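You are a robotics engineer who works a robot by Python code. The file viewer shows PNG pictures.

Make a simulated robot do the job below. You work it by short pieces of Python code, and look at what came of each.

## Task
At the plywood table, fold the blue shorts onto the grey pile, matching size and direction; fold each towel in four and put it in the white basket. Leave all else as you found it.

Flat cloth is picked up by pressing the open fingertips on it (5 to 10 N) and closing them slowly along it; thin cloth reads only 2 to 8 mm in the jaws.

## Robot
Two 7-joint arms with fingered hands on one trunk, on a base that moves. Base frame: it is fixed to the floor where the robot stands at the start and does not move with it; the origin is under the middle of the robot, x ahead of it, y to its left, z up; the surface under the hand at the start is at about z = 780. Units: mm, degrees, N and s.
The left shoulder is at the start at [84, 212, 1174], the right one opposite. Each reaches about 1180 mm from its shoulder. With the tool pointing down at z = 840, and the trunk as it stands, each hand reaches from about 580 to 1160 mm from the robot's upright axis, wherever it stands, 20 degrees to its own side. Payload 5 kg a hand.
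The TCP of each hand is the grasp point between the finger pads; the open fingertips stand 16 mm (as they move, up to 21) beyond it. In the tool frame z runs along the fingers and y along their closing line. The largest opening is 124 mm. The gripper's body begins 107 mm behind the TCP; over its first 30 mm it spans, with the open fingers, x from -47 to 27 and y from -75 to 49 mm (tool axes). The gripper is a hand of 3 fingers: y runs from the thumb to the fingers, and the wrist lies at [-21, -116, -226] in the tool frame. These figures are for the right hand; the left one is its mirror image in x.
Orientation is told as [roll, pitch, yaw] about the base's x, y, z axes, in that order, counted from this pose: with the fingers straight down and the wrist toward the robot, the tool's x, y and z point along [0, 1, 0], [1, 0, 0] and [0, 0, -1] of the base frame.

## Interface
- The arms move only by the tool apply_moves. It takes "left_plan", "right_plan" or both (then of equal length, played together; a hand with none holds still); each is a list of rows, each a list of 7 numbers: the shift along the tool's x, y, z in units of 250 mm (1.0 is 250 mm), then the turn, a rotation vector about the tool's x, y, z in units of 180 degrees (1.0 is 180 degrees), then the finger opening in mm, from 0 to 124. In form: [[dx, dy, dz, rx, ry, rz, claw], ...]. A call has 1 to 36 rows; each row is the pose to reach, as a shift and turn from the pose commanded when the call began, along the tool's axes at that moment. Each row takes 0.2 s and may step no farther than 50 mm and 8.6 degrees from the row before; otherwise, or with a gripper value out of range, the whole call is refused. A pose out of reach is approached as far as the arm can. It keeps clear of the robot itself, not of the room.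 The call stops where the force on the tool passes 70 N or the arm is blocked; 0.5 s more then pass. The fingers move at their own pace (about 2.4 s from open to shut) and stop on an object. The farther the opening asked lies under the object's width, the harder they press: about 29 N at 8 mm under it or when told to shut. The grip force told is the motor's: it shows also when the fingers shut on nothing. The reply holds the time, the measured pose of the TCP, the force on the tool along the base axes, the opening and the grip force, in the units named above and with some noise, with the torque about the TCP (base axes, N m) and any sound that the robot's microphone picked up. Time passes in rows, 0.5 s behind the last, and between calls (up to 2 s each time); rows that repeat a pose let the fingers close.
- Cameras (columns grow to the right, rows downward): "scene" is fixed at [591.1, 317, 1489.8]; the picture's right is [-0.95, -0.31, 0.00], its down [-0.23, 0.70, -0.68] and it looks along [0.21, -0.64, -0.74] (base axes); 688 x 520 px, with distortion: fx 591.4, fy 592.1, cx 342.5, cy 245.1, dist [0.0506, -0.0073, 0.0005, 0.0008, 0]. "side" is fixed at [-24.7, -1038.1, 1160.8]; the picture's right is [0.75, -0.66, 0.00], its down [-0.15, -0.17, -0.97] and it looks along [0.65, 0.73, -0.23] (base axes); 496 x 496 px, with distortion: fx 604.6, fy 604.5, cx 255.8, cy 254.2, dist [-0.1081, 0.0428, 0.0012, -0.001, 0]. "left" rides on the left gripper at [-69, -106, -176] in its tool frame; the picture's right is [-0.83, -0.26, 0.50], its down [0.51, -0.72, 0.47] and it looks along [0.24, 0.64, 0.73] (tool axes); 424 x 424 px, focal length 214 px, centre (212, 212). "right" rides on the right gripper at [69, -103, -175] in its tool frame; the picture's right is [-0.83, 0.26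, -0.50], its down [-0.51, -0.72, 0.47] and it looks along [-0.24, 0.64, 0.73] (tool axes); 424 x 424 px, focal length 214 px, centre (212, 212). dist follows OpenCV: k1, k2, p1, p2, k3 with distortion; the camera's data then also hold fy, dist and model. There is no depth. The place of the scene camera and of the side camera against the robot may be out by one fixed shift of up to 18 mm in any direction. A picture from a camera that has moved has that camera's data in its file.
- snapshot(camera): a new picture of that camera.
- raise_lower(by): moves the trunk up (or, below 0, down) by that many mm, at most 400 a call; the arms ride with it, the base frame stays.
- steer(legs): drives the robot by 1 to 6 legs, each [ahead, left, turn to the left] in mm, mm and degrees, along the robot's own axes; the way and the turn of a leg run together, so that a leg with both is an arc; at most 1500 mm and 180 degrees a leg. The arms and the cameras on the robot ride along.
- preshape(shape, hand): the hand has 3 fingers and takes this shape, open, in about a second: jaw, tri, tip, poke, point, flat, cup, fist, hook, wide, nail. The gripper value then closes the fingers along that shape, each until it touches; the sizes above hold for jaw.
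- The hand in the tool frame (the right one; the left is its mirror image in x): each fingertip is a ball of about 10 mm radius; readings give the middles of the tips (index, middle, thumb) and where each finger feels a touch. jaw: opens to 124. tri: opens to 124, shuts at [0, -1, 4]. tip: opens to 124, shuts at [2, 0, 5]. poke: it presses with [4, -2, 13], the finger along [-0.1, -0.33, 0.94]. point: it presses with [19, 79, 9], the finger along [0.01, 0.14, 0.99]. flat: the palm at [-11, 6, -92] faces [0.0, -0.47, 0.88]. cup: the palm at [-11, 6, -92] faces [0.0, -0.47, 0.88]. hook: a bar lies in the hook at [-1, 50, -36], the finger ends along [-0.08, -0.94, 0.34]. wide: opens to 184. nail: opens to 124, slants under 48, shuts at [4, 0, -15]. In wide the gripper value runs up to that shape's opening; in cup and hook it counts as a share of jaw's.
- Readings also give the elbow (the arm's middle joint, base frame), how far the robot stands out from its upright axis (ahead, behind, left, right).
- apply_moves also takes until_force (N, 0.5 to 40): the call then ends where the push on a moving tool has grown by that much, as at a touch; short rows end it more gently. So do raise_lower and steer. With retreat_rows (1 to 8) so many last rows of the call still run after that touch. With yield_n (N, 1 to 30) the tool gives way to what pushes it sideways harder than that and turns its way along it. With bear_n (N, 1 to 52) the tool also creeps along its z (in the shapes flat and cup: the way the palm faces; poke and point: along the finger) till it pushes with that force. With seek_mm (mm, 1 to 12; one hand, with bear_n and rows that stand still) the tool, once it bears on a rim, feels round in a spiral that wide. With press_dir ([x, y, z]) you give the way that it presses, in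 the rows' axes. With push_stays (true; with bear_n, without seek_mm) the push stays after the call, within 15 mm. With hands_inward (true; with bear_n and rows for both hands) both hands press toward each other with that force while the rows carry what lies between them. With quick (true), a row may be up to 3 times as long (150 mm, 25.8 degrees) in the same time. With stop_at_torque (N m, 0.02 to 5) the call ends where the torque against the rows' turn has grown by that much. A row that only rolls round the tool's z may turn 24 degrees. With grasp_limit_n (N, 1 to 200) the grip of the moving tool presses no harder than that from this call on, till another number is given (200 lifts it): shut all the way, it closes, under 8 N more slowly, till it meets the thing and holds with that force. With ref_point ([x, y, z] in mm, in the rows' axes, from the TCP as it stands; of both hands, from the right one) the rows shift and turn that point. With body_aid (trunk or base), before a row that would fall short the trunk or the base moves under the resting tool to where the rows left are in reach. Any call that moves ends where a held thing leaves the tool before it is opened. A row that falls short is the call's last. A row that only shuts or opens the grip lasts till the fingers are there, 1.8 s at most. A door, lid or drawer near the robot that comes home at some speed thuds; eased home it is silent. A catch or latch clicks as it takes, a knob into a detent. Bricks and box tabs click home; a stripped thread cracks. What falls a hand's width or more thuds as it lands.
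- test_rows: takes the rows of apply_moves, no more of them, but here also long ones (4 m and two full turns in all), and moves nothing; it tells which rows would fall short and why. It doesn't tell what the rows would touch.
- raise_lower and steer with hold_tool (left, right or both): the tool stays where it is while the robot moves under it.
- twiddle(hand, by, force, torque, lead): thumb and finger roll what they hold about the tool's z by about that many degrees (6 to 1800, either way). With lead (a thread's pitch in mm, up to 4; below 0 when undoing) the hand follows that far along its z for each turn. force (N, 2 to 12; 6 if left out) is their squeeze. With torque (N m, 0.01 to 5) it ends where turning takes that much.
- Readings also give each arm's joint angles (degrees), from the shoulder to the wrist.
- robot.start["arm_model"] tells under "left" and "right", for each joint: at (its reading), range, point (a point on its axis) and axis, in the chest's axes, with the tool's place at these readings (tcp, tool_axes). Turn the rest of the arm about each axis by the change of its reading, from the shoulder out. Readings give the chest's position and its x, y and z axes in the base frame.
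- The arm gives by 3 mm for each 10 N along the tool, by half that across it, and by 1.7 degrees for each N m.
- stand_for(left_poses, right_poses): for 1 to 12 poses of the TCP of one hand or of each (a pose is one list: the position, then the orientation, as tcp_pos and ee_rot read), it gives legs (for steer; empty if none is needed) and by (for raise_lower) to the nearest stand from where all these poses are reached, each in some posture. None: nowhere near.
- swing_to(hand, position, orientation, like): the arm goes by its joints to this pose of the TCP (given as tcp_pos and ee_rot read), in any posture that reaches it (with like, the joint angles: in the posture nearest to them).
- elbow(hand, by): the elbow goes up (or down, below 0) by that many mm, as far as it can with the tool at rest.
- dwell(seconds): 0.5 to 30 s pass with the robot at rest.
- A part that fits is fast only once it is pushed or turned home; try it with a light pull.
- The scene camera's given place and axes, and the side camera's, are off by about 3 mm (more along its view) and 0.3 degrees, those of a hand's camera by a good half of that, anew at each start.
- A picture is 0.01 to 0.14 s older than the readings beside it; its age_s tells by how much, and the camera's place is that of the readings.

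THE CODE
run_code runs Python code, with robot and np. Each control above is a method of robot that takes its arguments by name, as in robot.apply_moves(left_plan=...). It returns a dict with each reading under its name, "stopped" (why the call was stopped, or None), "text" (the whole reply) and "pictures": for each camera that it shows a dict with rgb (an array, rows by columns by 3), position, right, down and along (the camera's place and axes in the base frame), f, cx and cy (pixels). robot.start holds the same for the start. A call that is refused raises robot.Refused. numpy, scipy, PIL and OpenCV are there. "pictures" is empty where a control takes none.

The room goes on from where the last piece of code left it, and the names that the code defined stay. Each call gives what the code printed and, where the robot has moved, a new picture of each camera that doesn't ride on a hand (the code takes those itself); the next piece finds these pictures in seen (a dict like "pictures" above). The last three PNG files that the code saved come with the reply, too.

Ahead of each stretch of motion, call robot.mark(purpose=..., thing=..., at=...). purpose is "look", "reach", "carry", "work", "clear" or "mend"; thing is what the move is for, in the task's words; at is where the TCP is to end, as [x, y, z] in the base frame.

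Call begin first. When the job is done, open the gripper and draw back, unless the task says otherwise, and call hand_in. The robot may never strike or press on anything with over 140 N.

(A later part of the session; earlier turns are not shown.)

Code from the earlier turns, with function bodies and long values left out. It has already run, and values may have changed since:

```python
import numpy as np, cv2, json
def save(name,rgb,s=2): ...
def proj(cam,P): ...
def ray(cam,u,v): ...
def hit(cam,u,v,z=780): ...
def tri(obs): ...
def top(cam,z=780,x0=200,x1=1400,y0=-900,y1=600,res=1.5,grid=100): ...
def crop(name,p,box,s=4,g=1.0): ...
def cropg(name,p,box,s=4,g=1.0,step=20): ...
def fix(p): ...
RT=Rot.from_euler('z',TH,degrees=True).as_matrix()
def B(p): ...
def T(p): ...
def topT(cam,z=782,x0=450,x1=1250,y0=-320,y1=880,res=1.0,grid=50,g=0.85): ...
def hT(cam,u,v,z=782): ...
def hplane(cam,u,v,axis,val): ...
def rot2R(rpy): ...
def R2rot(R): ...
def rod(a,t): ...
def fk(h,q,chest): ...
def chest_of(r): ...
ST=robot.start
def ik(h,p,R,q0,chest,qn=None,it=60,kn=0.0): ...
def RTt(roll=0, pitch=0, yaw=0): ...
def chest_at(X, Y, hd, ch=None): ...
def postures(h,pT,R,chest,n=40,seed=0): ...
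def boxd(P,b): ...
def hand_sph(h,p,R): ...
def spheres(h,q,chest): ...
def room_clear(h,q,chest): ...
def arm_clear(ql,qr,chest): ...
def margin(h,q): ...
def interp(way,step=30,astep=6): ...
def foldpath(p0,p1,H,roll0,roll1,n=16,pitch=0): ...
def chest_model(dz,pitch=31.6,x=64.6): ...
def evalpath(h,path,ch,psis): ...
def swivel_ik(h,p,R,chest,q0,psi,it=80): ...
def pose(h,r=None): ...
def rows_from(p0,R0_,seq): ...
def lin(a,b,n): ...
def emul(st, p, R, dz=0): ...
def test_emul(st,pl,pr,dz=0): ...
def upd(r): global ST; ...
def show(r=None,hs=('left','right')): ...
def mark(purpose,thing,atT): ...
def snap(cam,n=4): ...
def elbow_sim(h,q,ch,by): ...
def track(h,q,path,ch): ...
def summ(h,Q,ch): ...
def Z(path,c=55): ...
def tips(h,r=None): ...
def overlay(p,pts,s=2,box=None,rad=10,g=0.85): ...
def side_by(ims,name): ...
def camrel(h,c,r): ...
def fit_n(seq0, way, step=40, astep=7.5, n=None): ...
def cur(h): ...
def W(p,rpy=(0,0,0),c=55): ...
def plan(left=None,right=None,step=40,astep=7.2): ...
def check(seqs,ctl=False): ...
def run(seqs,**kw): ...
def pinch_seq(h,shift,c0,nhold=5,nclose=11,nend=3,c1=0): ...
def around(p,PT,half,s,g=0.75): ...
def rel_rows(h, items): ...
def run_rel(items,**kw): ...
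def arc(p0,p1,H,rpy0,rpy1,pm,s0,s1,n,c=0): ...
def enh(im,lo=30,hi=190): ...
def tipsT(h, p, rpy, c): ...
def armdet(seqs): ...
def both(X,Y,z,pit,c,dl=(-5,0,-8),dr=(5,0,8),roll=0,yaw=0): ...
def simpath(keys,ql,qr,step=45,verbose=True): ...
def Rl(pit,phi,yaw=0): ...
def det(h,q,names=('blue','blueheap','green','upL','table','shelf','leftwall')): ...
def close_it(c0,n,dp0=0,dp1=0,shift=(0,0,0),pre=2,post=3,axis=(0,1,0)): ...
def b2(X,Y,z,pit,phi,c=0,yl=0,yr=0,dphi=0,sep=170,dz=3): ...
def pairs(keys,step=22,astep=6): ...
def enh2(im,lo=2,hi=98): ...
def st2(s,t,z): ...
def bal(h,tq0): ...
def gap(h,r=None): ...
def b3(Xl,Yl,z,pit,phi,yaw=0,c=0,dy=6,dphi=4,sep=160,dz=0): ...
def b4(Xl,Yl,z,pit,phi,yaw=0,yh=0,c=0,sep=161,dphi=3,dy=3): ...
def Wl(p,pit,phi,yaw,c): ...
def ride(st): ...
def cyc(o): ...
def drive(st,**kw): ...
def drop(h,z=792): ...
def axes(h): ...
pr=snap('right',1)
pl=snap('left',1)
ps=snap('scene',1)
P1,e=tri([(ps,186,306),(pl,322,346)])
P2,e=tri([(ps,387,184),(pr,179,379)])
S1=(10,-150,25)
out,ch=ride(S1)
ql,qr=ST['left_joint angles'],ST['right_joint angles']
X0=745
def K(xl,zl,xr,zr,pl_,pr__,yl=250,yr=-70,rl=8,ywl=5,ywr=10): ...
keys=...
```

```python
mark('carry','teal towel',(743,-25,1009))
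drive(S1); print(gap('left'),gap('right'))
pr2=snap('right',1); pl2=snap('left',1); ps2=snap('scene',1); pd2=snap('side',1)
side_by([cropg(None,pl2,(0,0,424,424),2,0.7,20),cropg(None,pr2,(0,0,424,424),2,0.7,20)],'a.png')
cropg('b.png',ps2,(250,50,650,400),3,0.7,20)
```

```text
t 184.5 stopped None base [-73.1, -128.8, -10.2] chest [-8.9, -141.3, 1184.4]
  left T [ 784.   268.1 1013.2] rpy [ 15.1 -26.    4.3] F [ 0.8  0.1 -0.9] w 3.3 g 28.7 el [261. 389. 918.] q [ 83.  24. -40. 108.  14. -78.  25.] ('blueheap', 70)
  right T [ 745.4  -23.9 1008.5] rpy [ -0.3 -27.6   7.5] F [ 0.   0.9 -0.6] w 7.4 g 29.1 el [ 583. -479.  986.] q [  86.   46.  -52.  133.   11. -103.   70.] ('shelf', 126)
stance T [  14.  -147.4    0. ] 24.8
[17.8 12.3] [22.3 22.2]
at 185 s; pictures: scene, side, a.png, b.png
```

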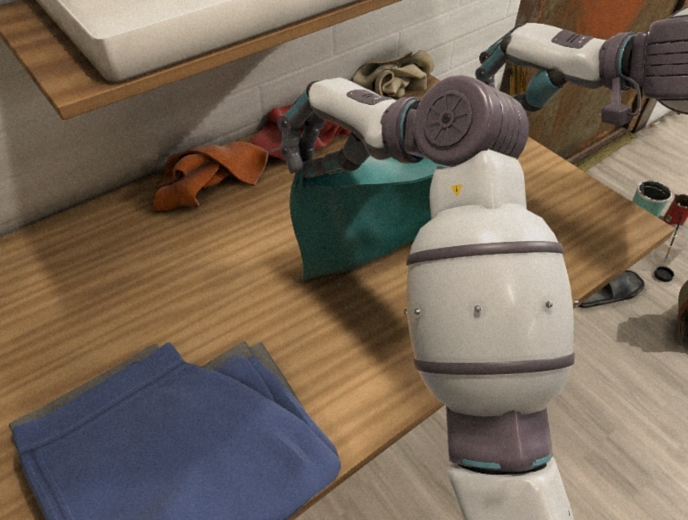

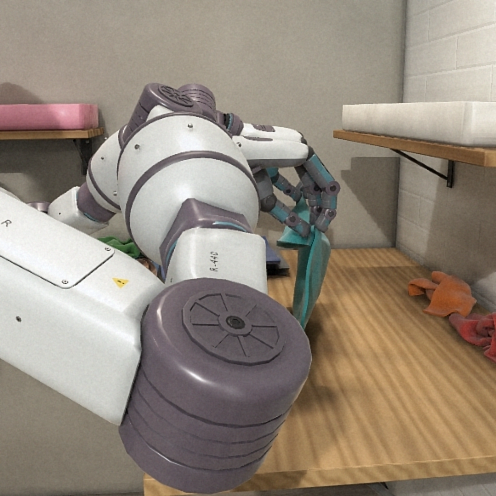

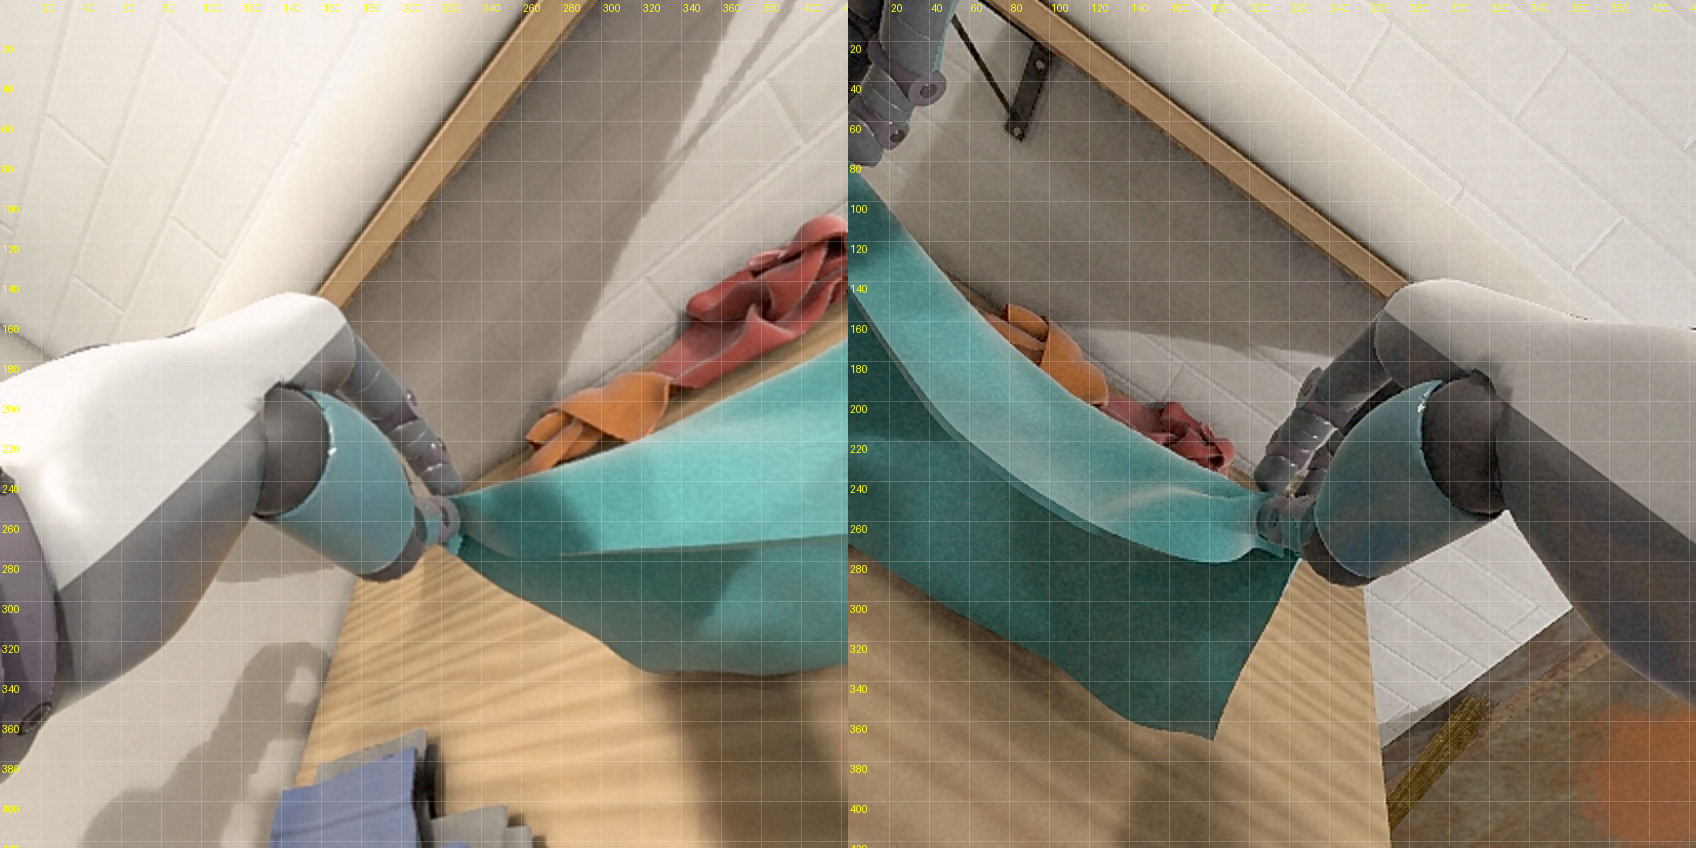

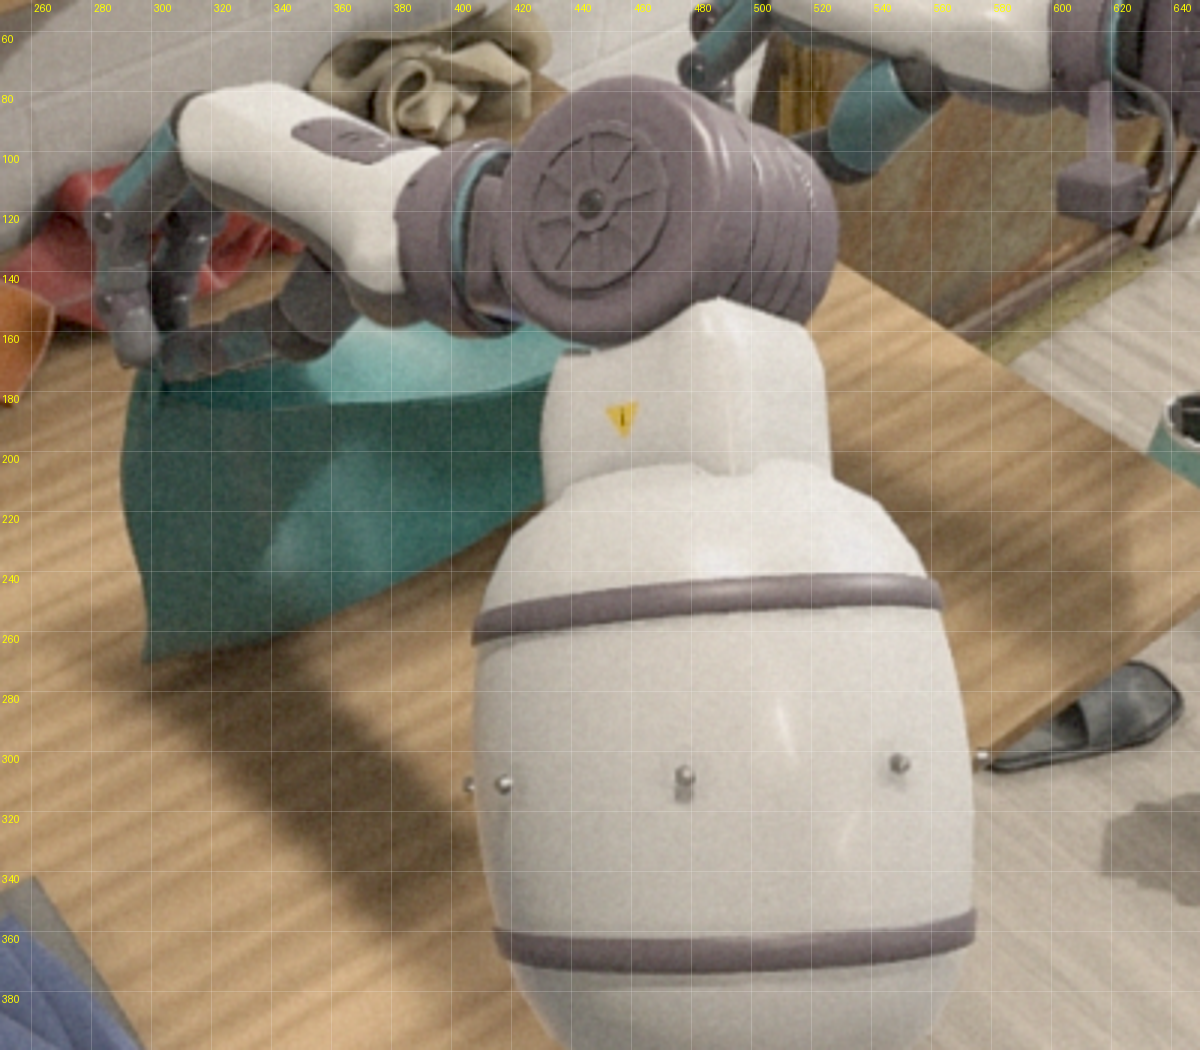

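```python
pd2=snap('side',3); pr2=snap('right',1); pl2=snap('left',1); ps2=snap('scene',1)
cropg('a.png',pd2,(240,170,380,350),6,0.7,10)
for nm,pt in (('R tcp',T(pose('right')[0])),('L tcp',T(pose('left')[0]))): print(nm,proj(pd2,B(pt)))
for z in (780,800,820,840): print(z,proj(pd2,B((745,-70,z))),proj(pd2,B((785,290,z))))
side_by([cropg(None,pl2,(200,200,424,424),4,0.7,20),cropg(None,pr2,(60,200,284,424),4,0.7,20)],'b.png')
cropg('c.png',ps2,(270,150,450,300),5,0.7,10)
```

```text
R tcp [306.9 225.7]
L tcp [296.9 194.9]
780 [309.5 383.8] [293.7 306.4]
800 [309.8 371.4] [293.9 297.1]
820 [310.1 358.8] [294.  287.7]
840 [310.4 346. ] [294.2 278.3]
at 188 s; pictures: a.png, b.png, c.png
```

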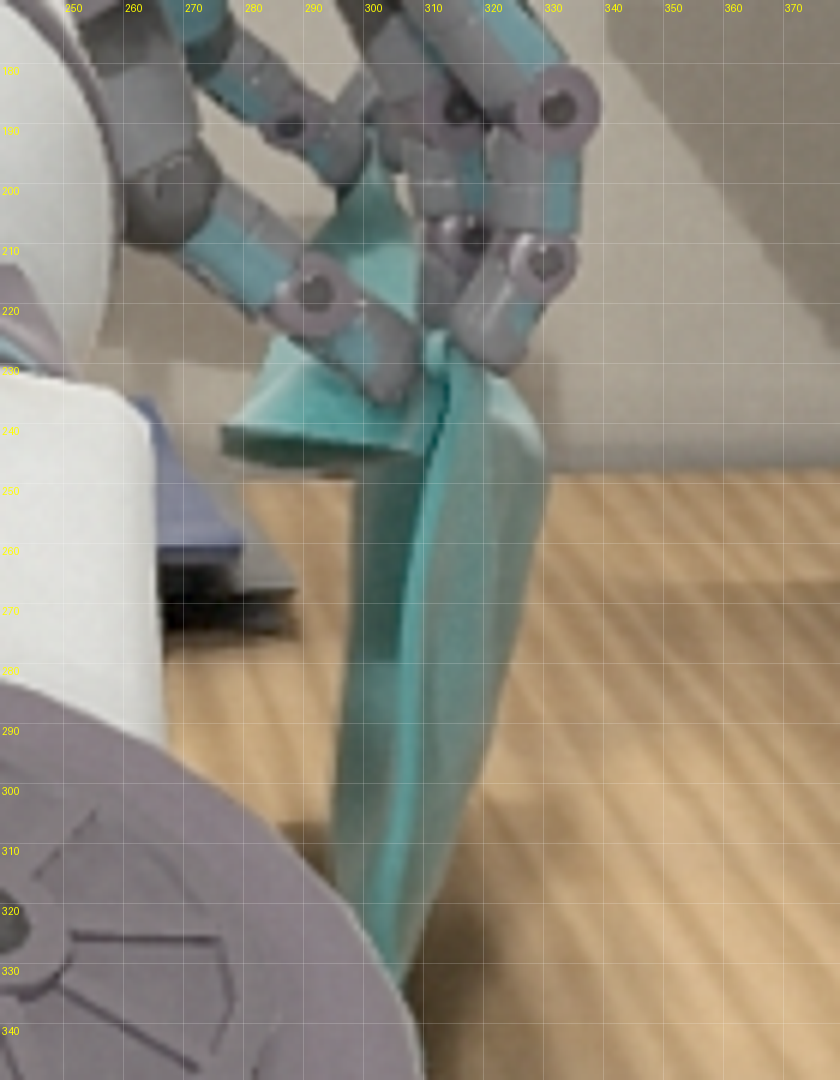

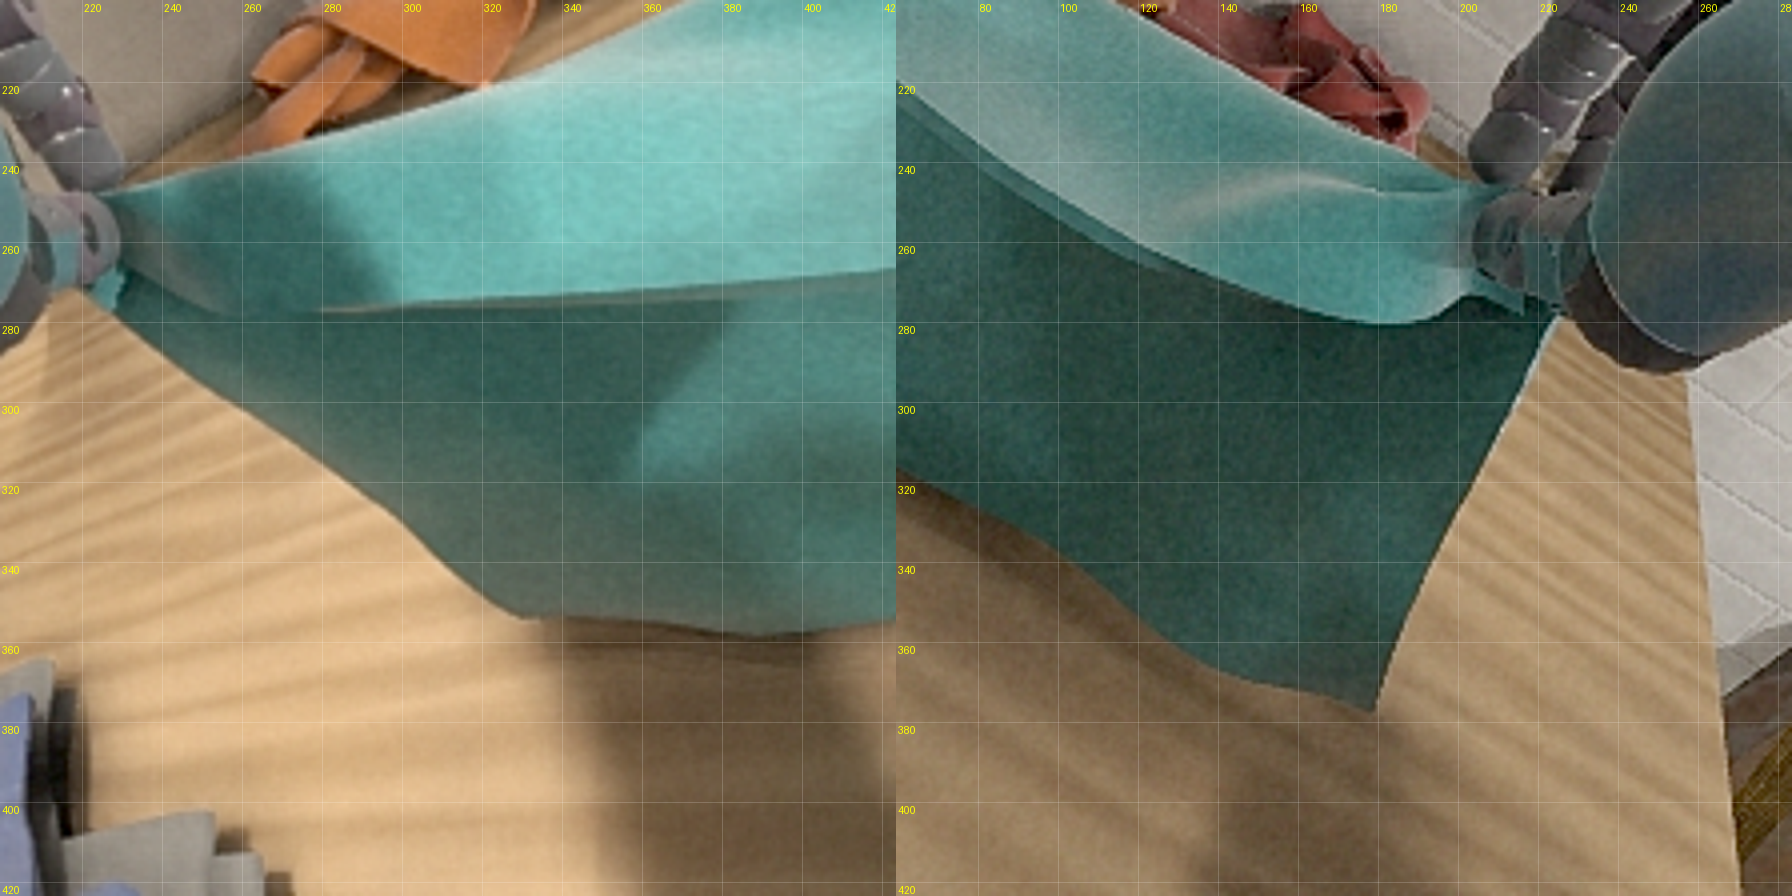

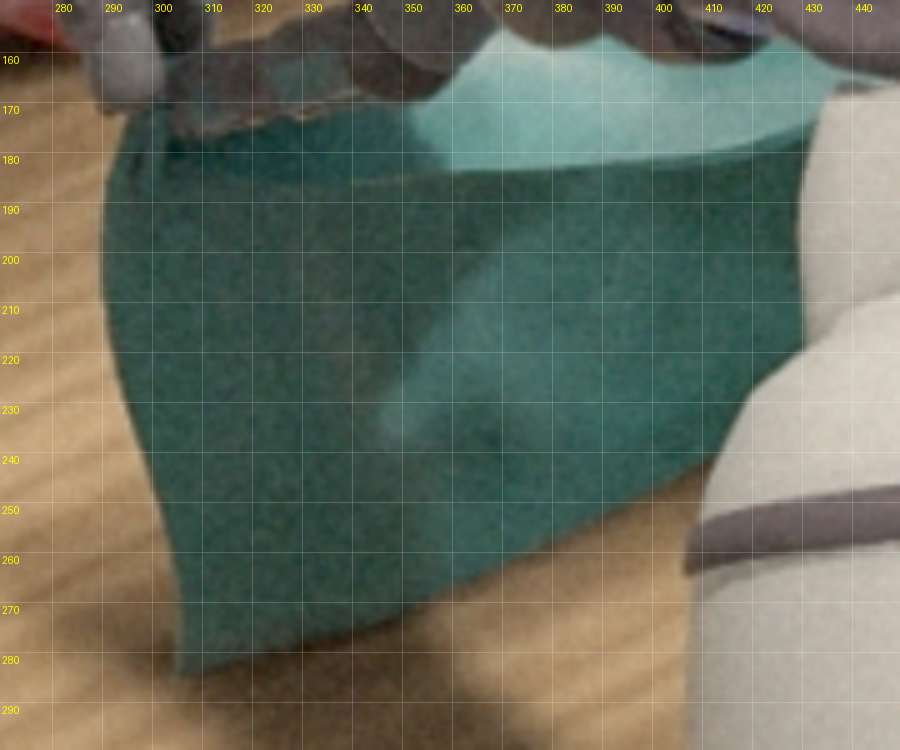

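```python
def K(xl,zl,xr,zr,pl_,pr__,yl=268,yr=-32,rl=8,ywl=3,ywr=6): return (W((xl,yl,zl),(rl,pl_,ywl),0),W((xr,yr,zr),(0,pr__,ywr),0))
keys=[K(785,1002,778,976,-24,-25,rl=12),K(815,980,815,953,-20,-20,rl=10),K(870,925,870,898,-12,-12),K(915,878,915,853,-8,-8,rl=5)]
sq=pairs(keys,step=16); check(sq)
mark('work','teal towel, first fold',(915,-32,853))
r=run(sq); print(gap('left'),gap('right'))
pr=snap('right',2); pl=snap('left',2); ps=snap('scene',2); pd=snap('side',2)
side_by([cropg(None,pl,(0,0,424,424),2,0.7,20),cropg(None,pr,(0,0,424,424),2,0.7,20)],'a.png')
side_by([topT(ps,784,650,1050,-150,400,0.6),around(pd,(850,-30,830),70,5)],'b.png')
```

```text
left 16 err 0 margin 35 ('shelf', 57) at 8 end q [ 90.  12. -42.  70.  29. -68.  13.] el [351. 320. 951.]
right 16 err 0 margin 13 ('shelf', 78) at 7 end q [ 84.  43. -51.  99.  26. -82.  60.] el [ 582. -458.  966.]
arms 77
t 191.4 stopped None base [-73.3, -128.8, -10.2] chest [-10.6, -141.0, 1185.2]
  left T [913.7 267.5 879.4] rpy [ 5.  -8.2  2.8] F [ 0.1 -0.5 -0.6] w 3.0 g 29.3 el [349. 317. 950.] q [ 90.  11. -41.  70.  29. -68.  12.] ('shelf', 71)
  right T [913.6 -32.2 854.5] rpy [-0.  -8.3  6. ] F [-0.3  0.2 -0.1] w 7.0 g 29.2 el [ 580. -457.  963.] q [ 83.  43. -50. 100.  25. -82.  60.] ('shelf', 81)
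  extra {"left joints allow a turn about the tool's z of": [70.0, -110.0], "right joints allow a turn about the tool's z of": [110.0, -220.0]}
[18.3 12.8] [21.1 22.5]
at 192 s; pictures: scene, side, a.png, b.png
```

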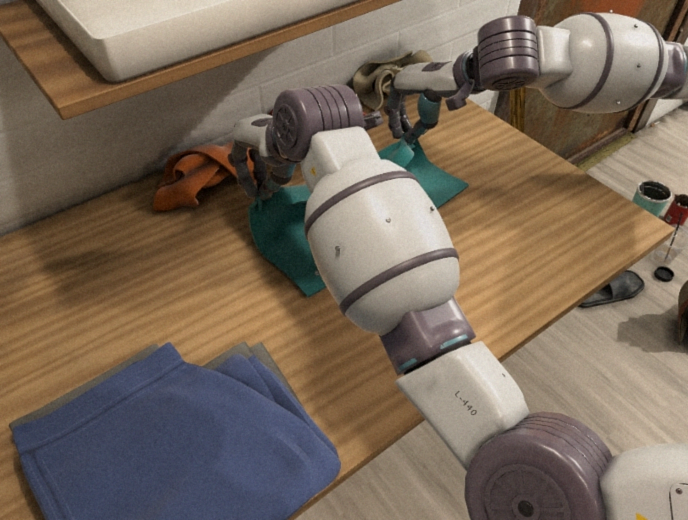

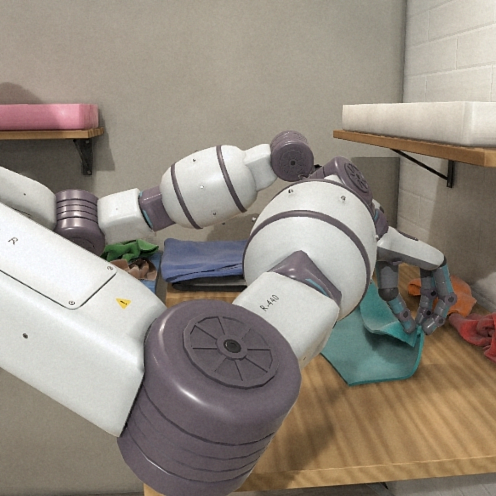

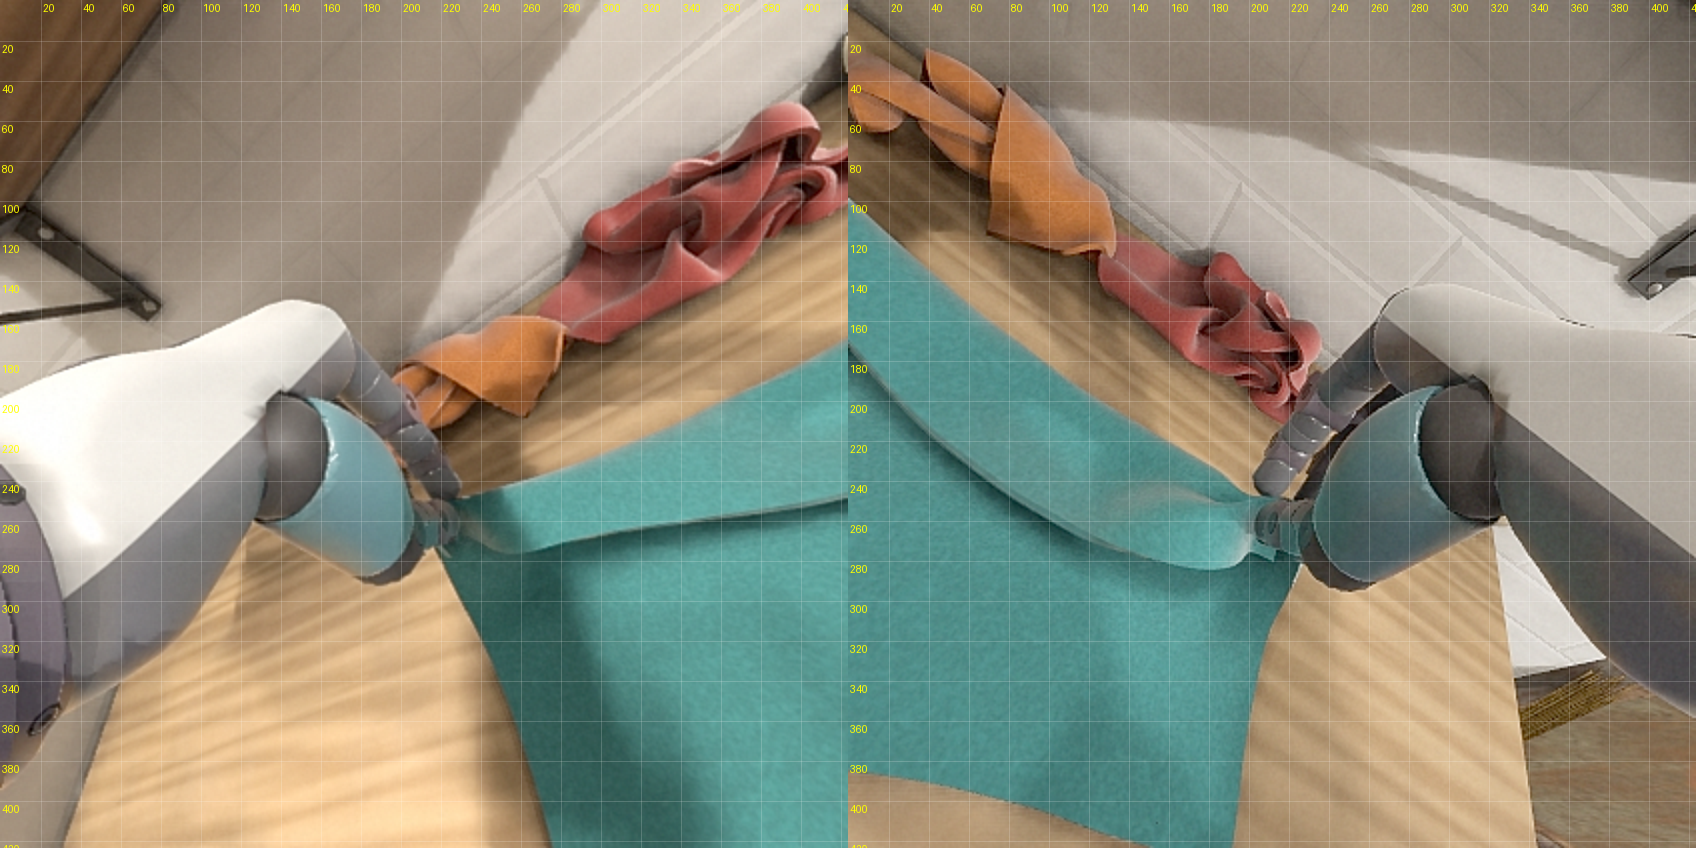

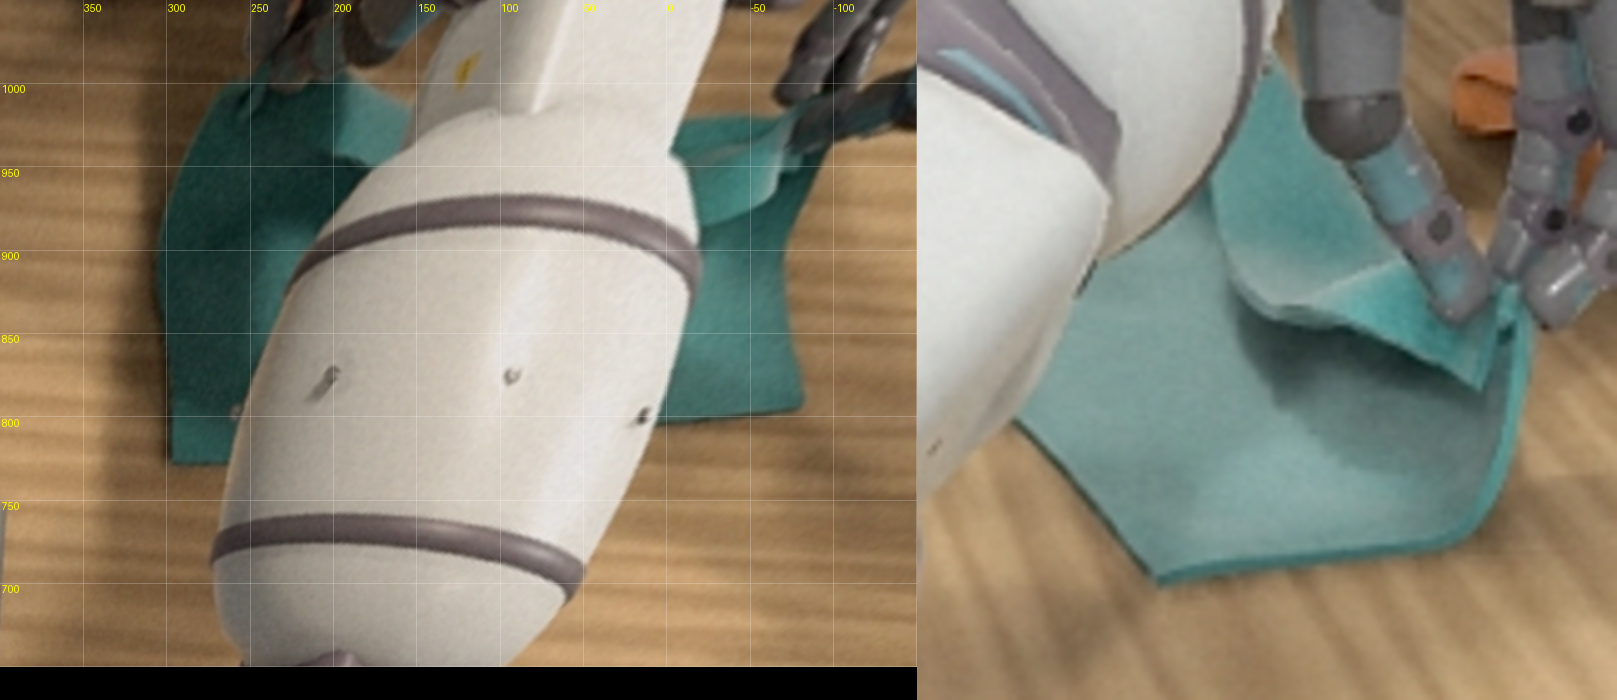

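```python
u,v=proj(pd,B((850,-30,830))); H,W_=pd['rgb'].shape[:2]; u0=int(np.clip(u,70,W_-70))-70; v0=int(np.clip(v,70,H-70))-70
def sp(x,y): return (u0+(x-917)/5-0.5,v0+y/5-0.5)
print('corner',hT(pd,*sp(1157,583),781).round(),'bend',hT(pd,*sp(1465,543),783).round())
for x,y in ((1495,490),(1522,400),(1528,320),(1510,288),(1495,320),(1480,388)): print(hplane(pd,*sp(x,y),1,-62).round())
im=cropg('a.png',ps,(230,120,480,310),5,0.6,10)
side_by([topT(pr,784,700,1000,-150,350,0.6),topT(pl,784,700,1000,-100,400,0.6)],'b.png')
```

```text
corner [801. -84. 781.] bend [899. -73. 783.]
[912. -62. 795.]
[919. -62. 824.]
[919. -62. 849.]
[912. -62. 860.]
[908. -62. 850.]
[905. -62. 828.]
at 192 s; pictures: a.png, b.png
```

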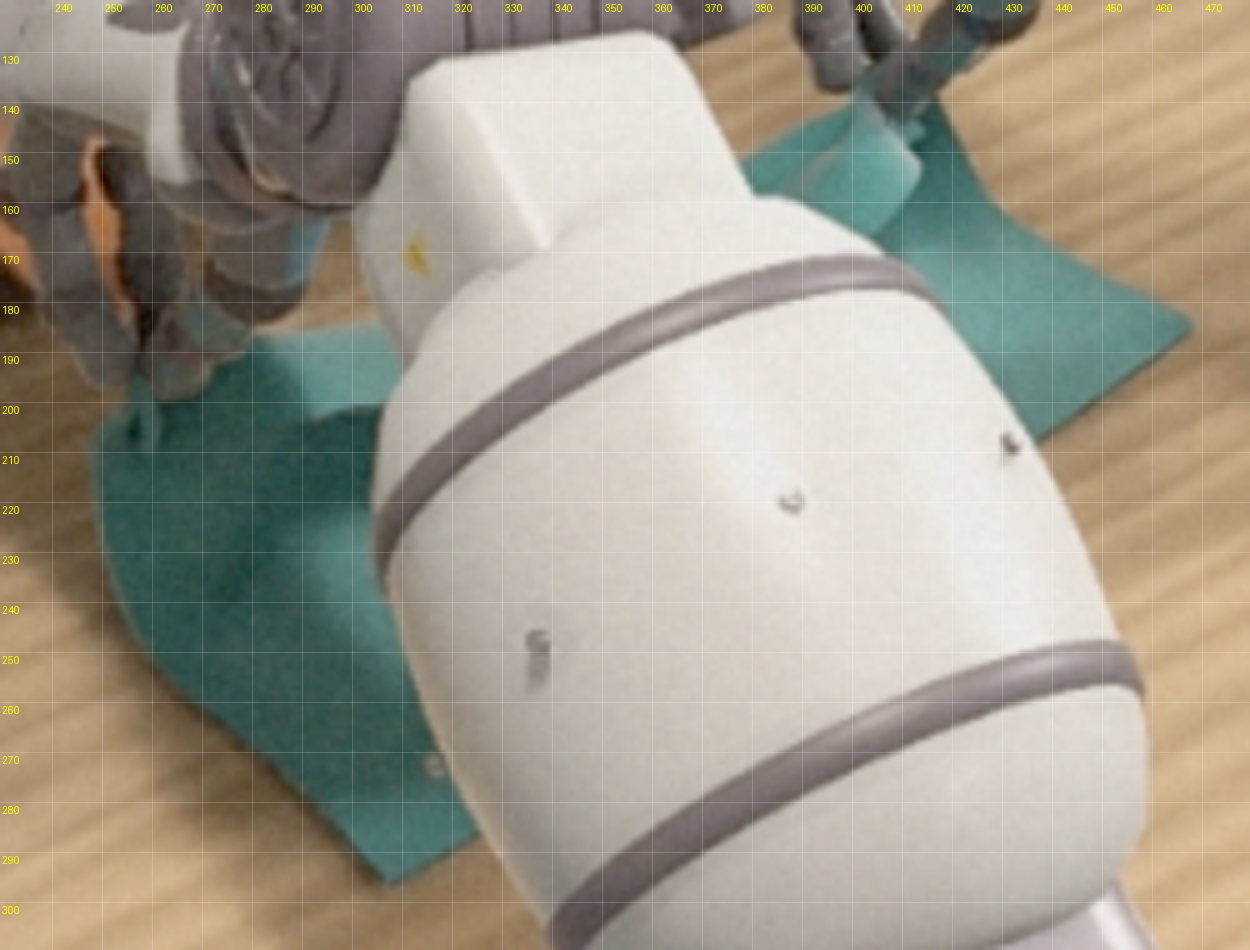

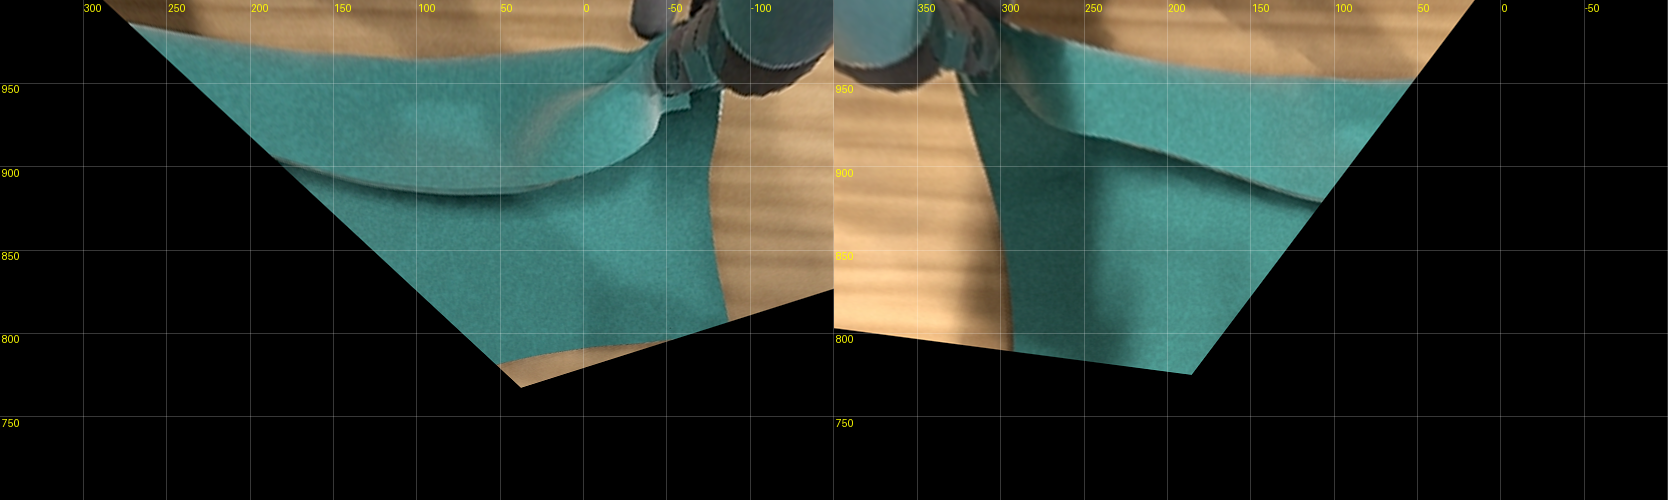

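```python
def K(xl,zl,xr,zr,pl_,pr__,yl=268,yr=-34,rl=5,ywl=5,ywr=6): return (W((xl,yl,zl),(rl,pl_,ywl),0),W((xr,yr,zr),(0,pr__,ywr),0))
keys=[K(865,879,885,854,-16,-16),K(820,852,855,839,-20,-20),K(797,820,836,818,-18,-18)]
sq=pairs(keys,step=14); check(sq)
mark('work','teal towel, first fold',(836,-34,818))
r=run(sq); print(gap('left'),gap('right'))
pr=snap('right',2); pl=snap('left',2); ps=snap('scene',2); pd=snap('side',2)
side_by([topT(pr,790,700,1000,-150,350,0.6),topT(pl,790,700,1000,-100,400,0.6)],'a.png')
side_by([topT(ps,786,650,1050,-150,400,0.6),around(pd,(850,-30,830),70,5)],'b.png')
```

```text
left 11 err 0 margin 36 ('blue', 56) at 10 end q [ 72.  23. -39.  97.  19. -64.  23.] el [214. 359. 851.]
right 11 err 0 margin 30 ('shelf', 95) at 0 end q [ 74.  46. -53. 114.   9. -82.  71.] el [ 543. -496.  931.]
arms 93
t 194.3 stopped None base [-73.3, -128.8, -10.2] chest [-9.8, -141.1, 1183.7]
  left T [797.3 268.2 820. ] rpy [  5.1 -17.9   5.2] F [ 0.5 -0.4 -0.8] w 3.0 g 28.7 el [215. 363. 852.] q [ 72.  23. -40.  97.  19. -64.  24.] ('blue', 54)
  right T [836.8 -33.9 817.6] rpy [  0.2 -17.7   6.1] F [-0.1  0.7 -0.1] w 7.0 g 28.9 el [ 545. -497.  932.] q [ 75.  46. -53. 114.  10. -82.  71.] ('table', 102)
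  extra {"left joints allow a turn about the tool's z of": [200.0, -130.0], "right joints allow a turn about the tool's z of": [50.0, -250.0]}
[17.4 11.9] [21.1 22.8]
at 194 s; pictures: scene, side, a.png, b.png
```

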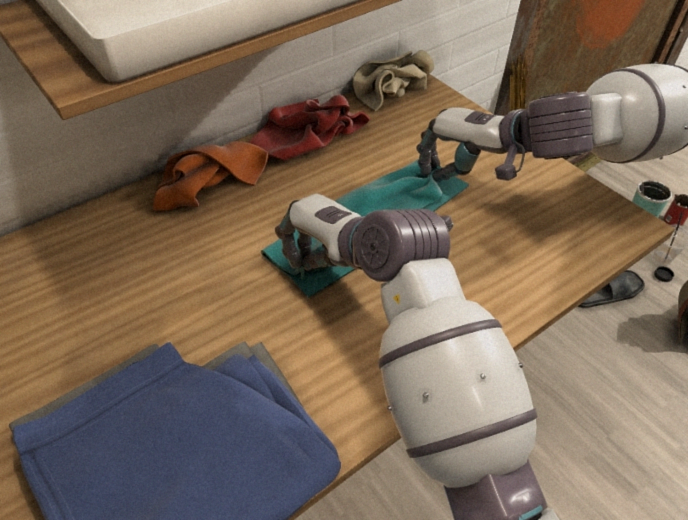

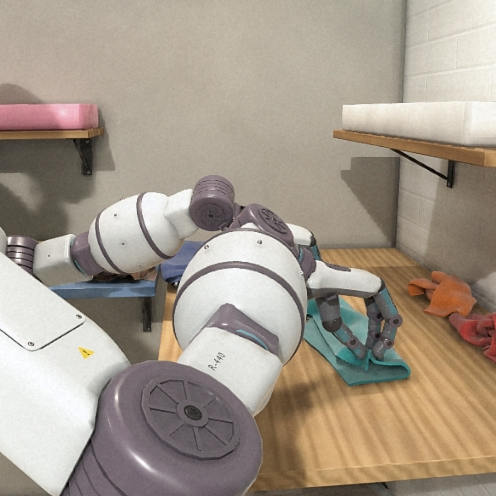

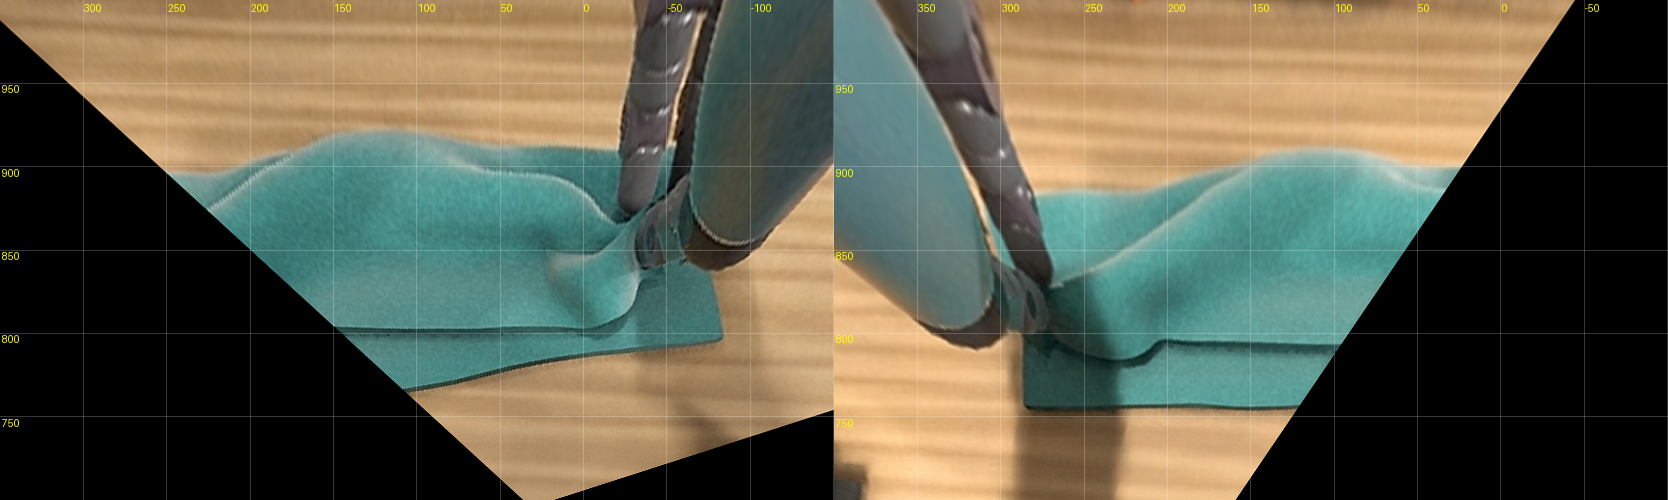

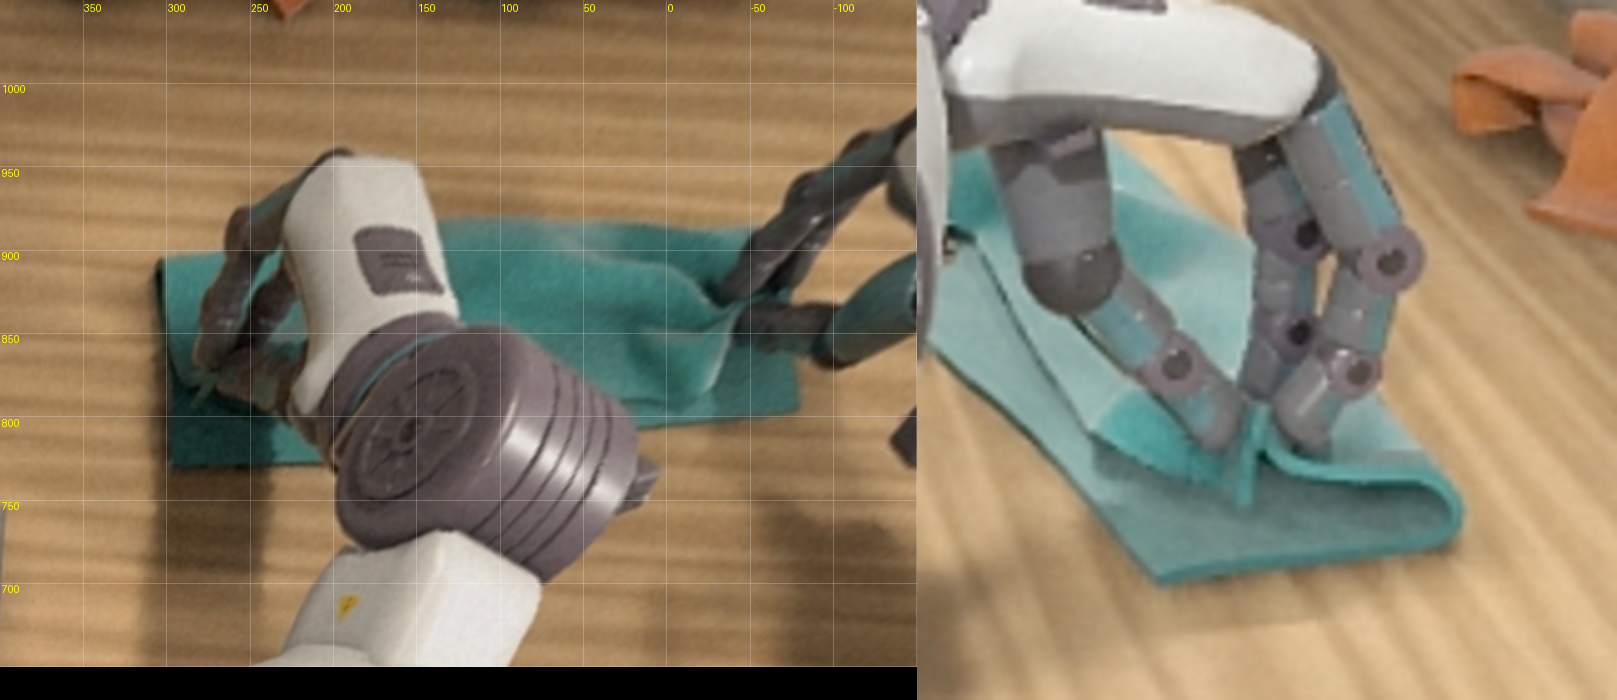

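```python
keys=[K(785,834,828,830,-14,-14,yl=273,yr=-41,ywl=8,ywr=6),K(772,826,815,823,-10,-10,yl=274,yr=-44,ywl=8,ywr=6)]
sq=pairs(keys,step=10); check(sq)
mark('work','teal towel, first fold',(815,-44,823))
r=run(sq); print(gap('left'),gap('right'))
pr=snap('right',2); pl=snap('left',2); ps=snap('scene',2); pd=snap('side',2)
side_by([topT(pr,788,700,1000,-150,350,0.6),topT(pl,788,700,1000,-100,400,0.6)],'a.png')
side_by([topT(ps,786,650,1050,-150,400,0.6),around(pd,(850,-30,830),70,5)],'b.png')
```

```text
left 4 err 0 margin 41 ('blue', 56) at 0 end q [ 75.  24. -40.  98.  22. -74.  24.] el [225. 369. 864.]
right 4 err 0 margin 28 ('table', 107) at 3 end q [ 76.  47. -52. 115.  19. -87.  69.] el [ 549. -501.  941.]
arms 96
t 195.5 stopped None base [-73.3, -128.8, -10.2] chest [-10.2, -141.0, 1183.7]
  left T [771.6 273.9 825.8] rpy [  4.9 -10.    8. ] F [ 0.3 -0.  -0.5] w 3.0 g 28.9 el [224. 368. 864.] q [ 74.  24. -40.  98.  22. -74.  24.] ('blue', 57)
  right T [814.3 -43.6 823.2] rpy [ -0.1 -10.1   5.9] F [-0.3  0.6  0.1] w 7.0 g 28.4 el [ 550. -500.  943.] q [ 76.  47. -52. 115.  19. -87.  69.] ('table', 107)
  extra {"left joints allow a turn about the tool's z of": [200.0, -120.0], "right joints allow a turn about the tool's z of": [40.0, -240.0]}
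[17.4 11.9] [21.1 21.9]
at 196 s; pictures: scene, side, a.png, b.png
```

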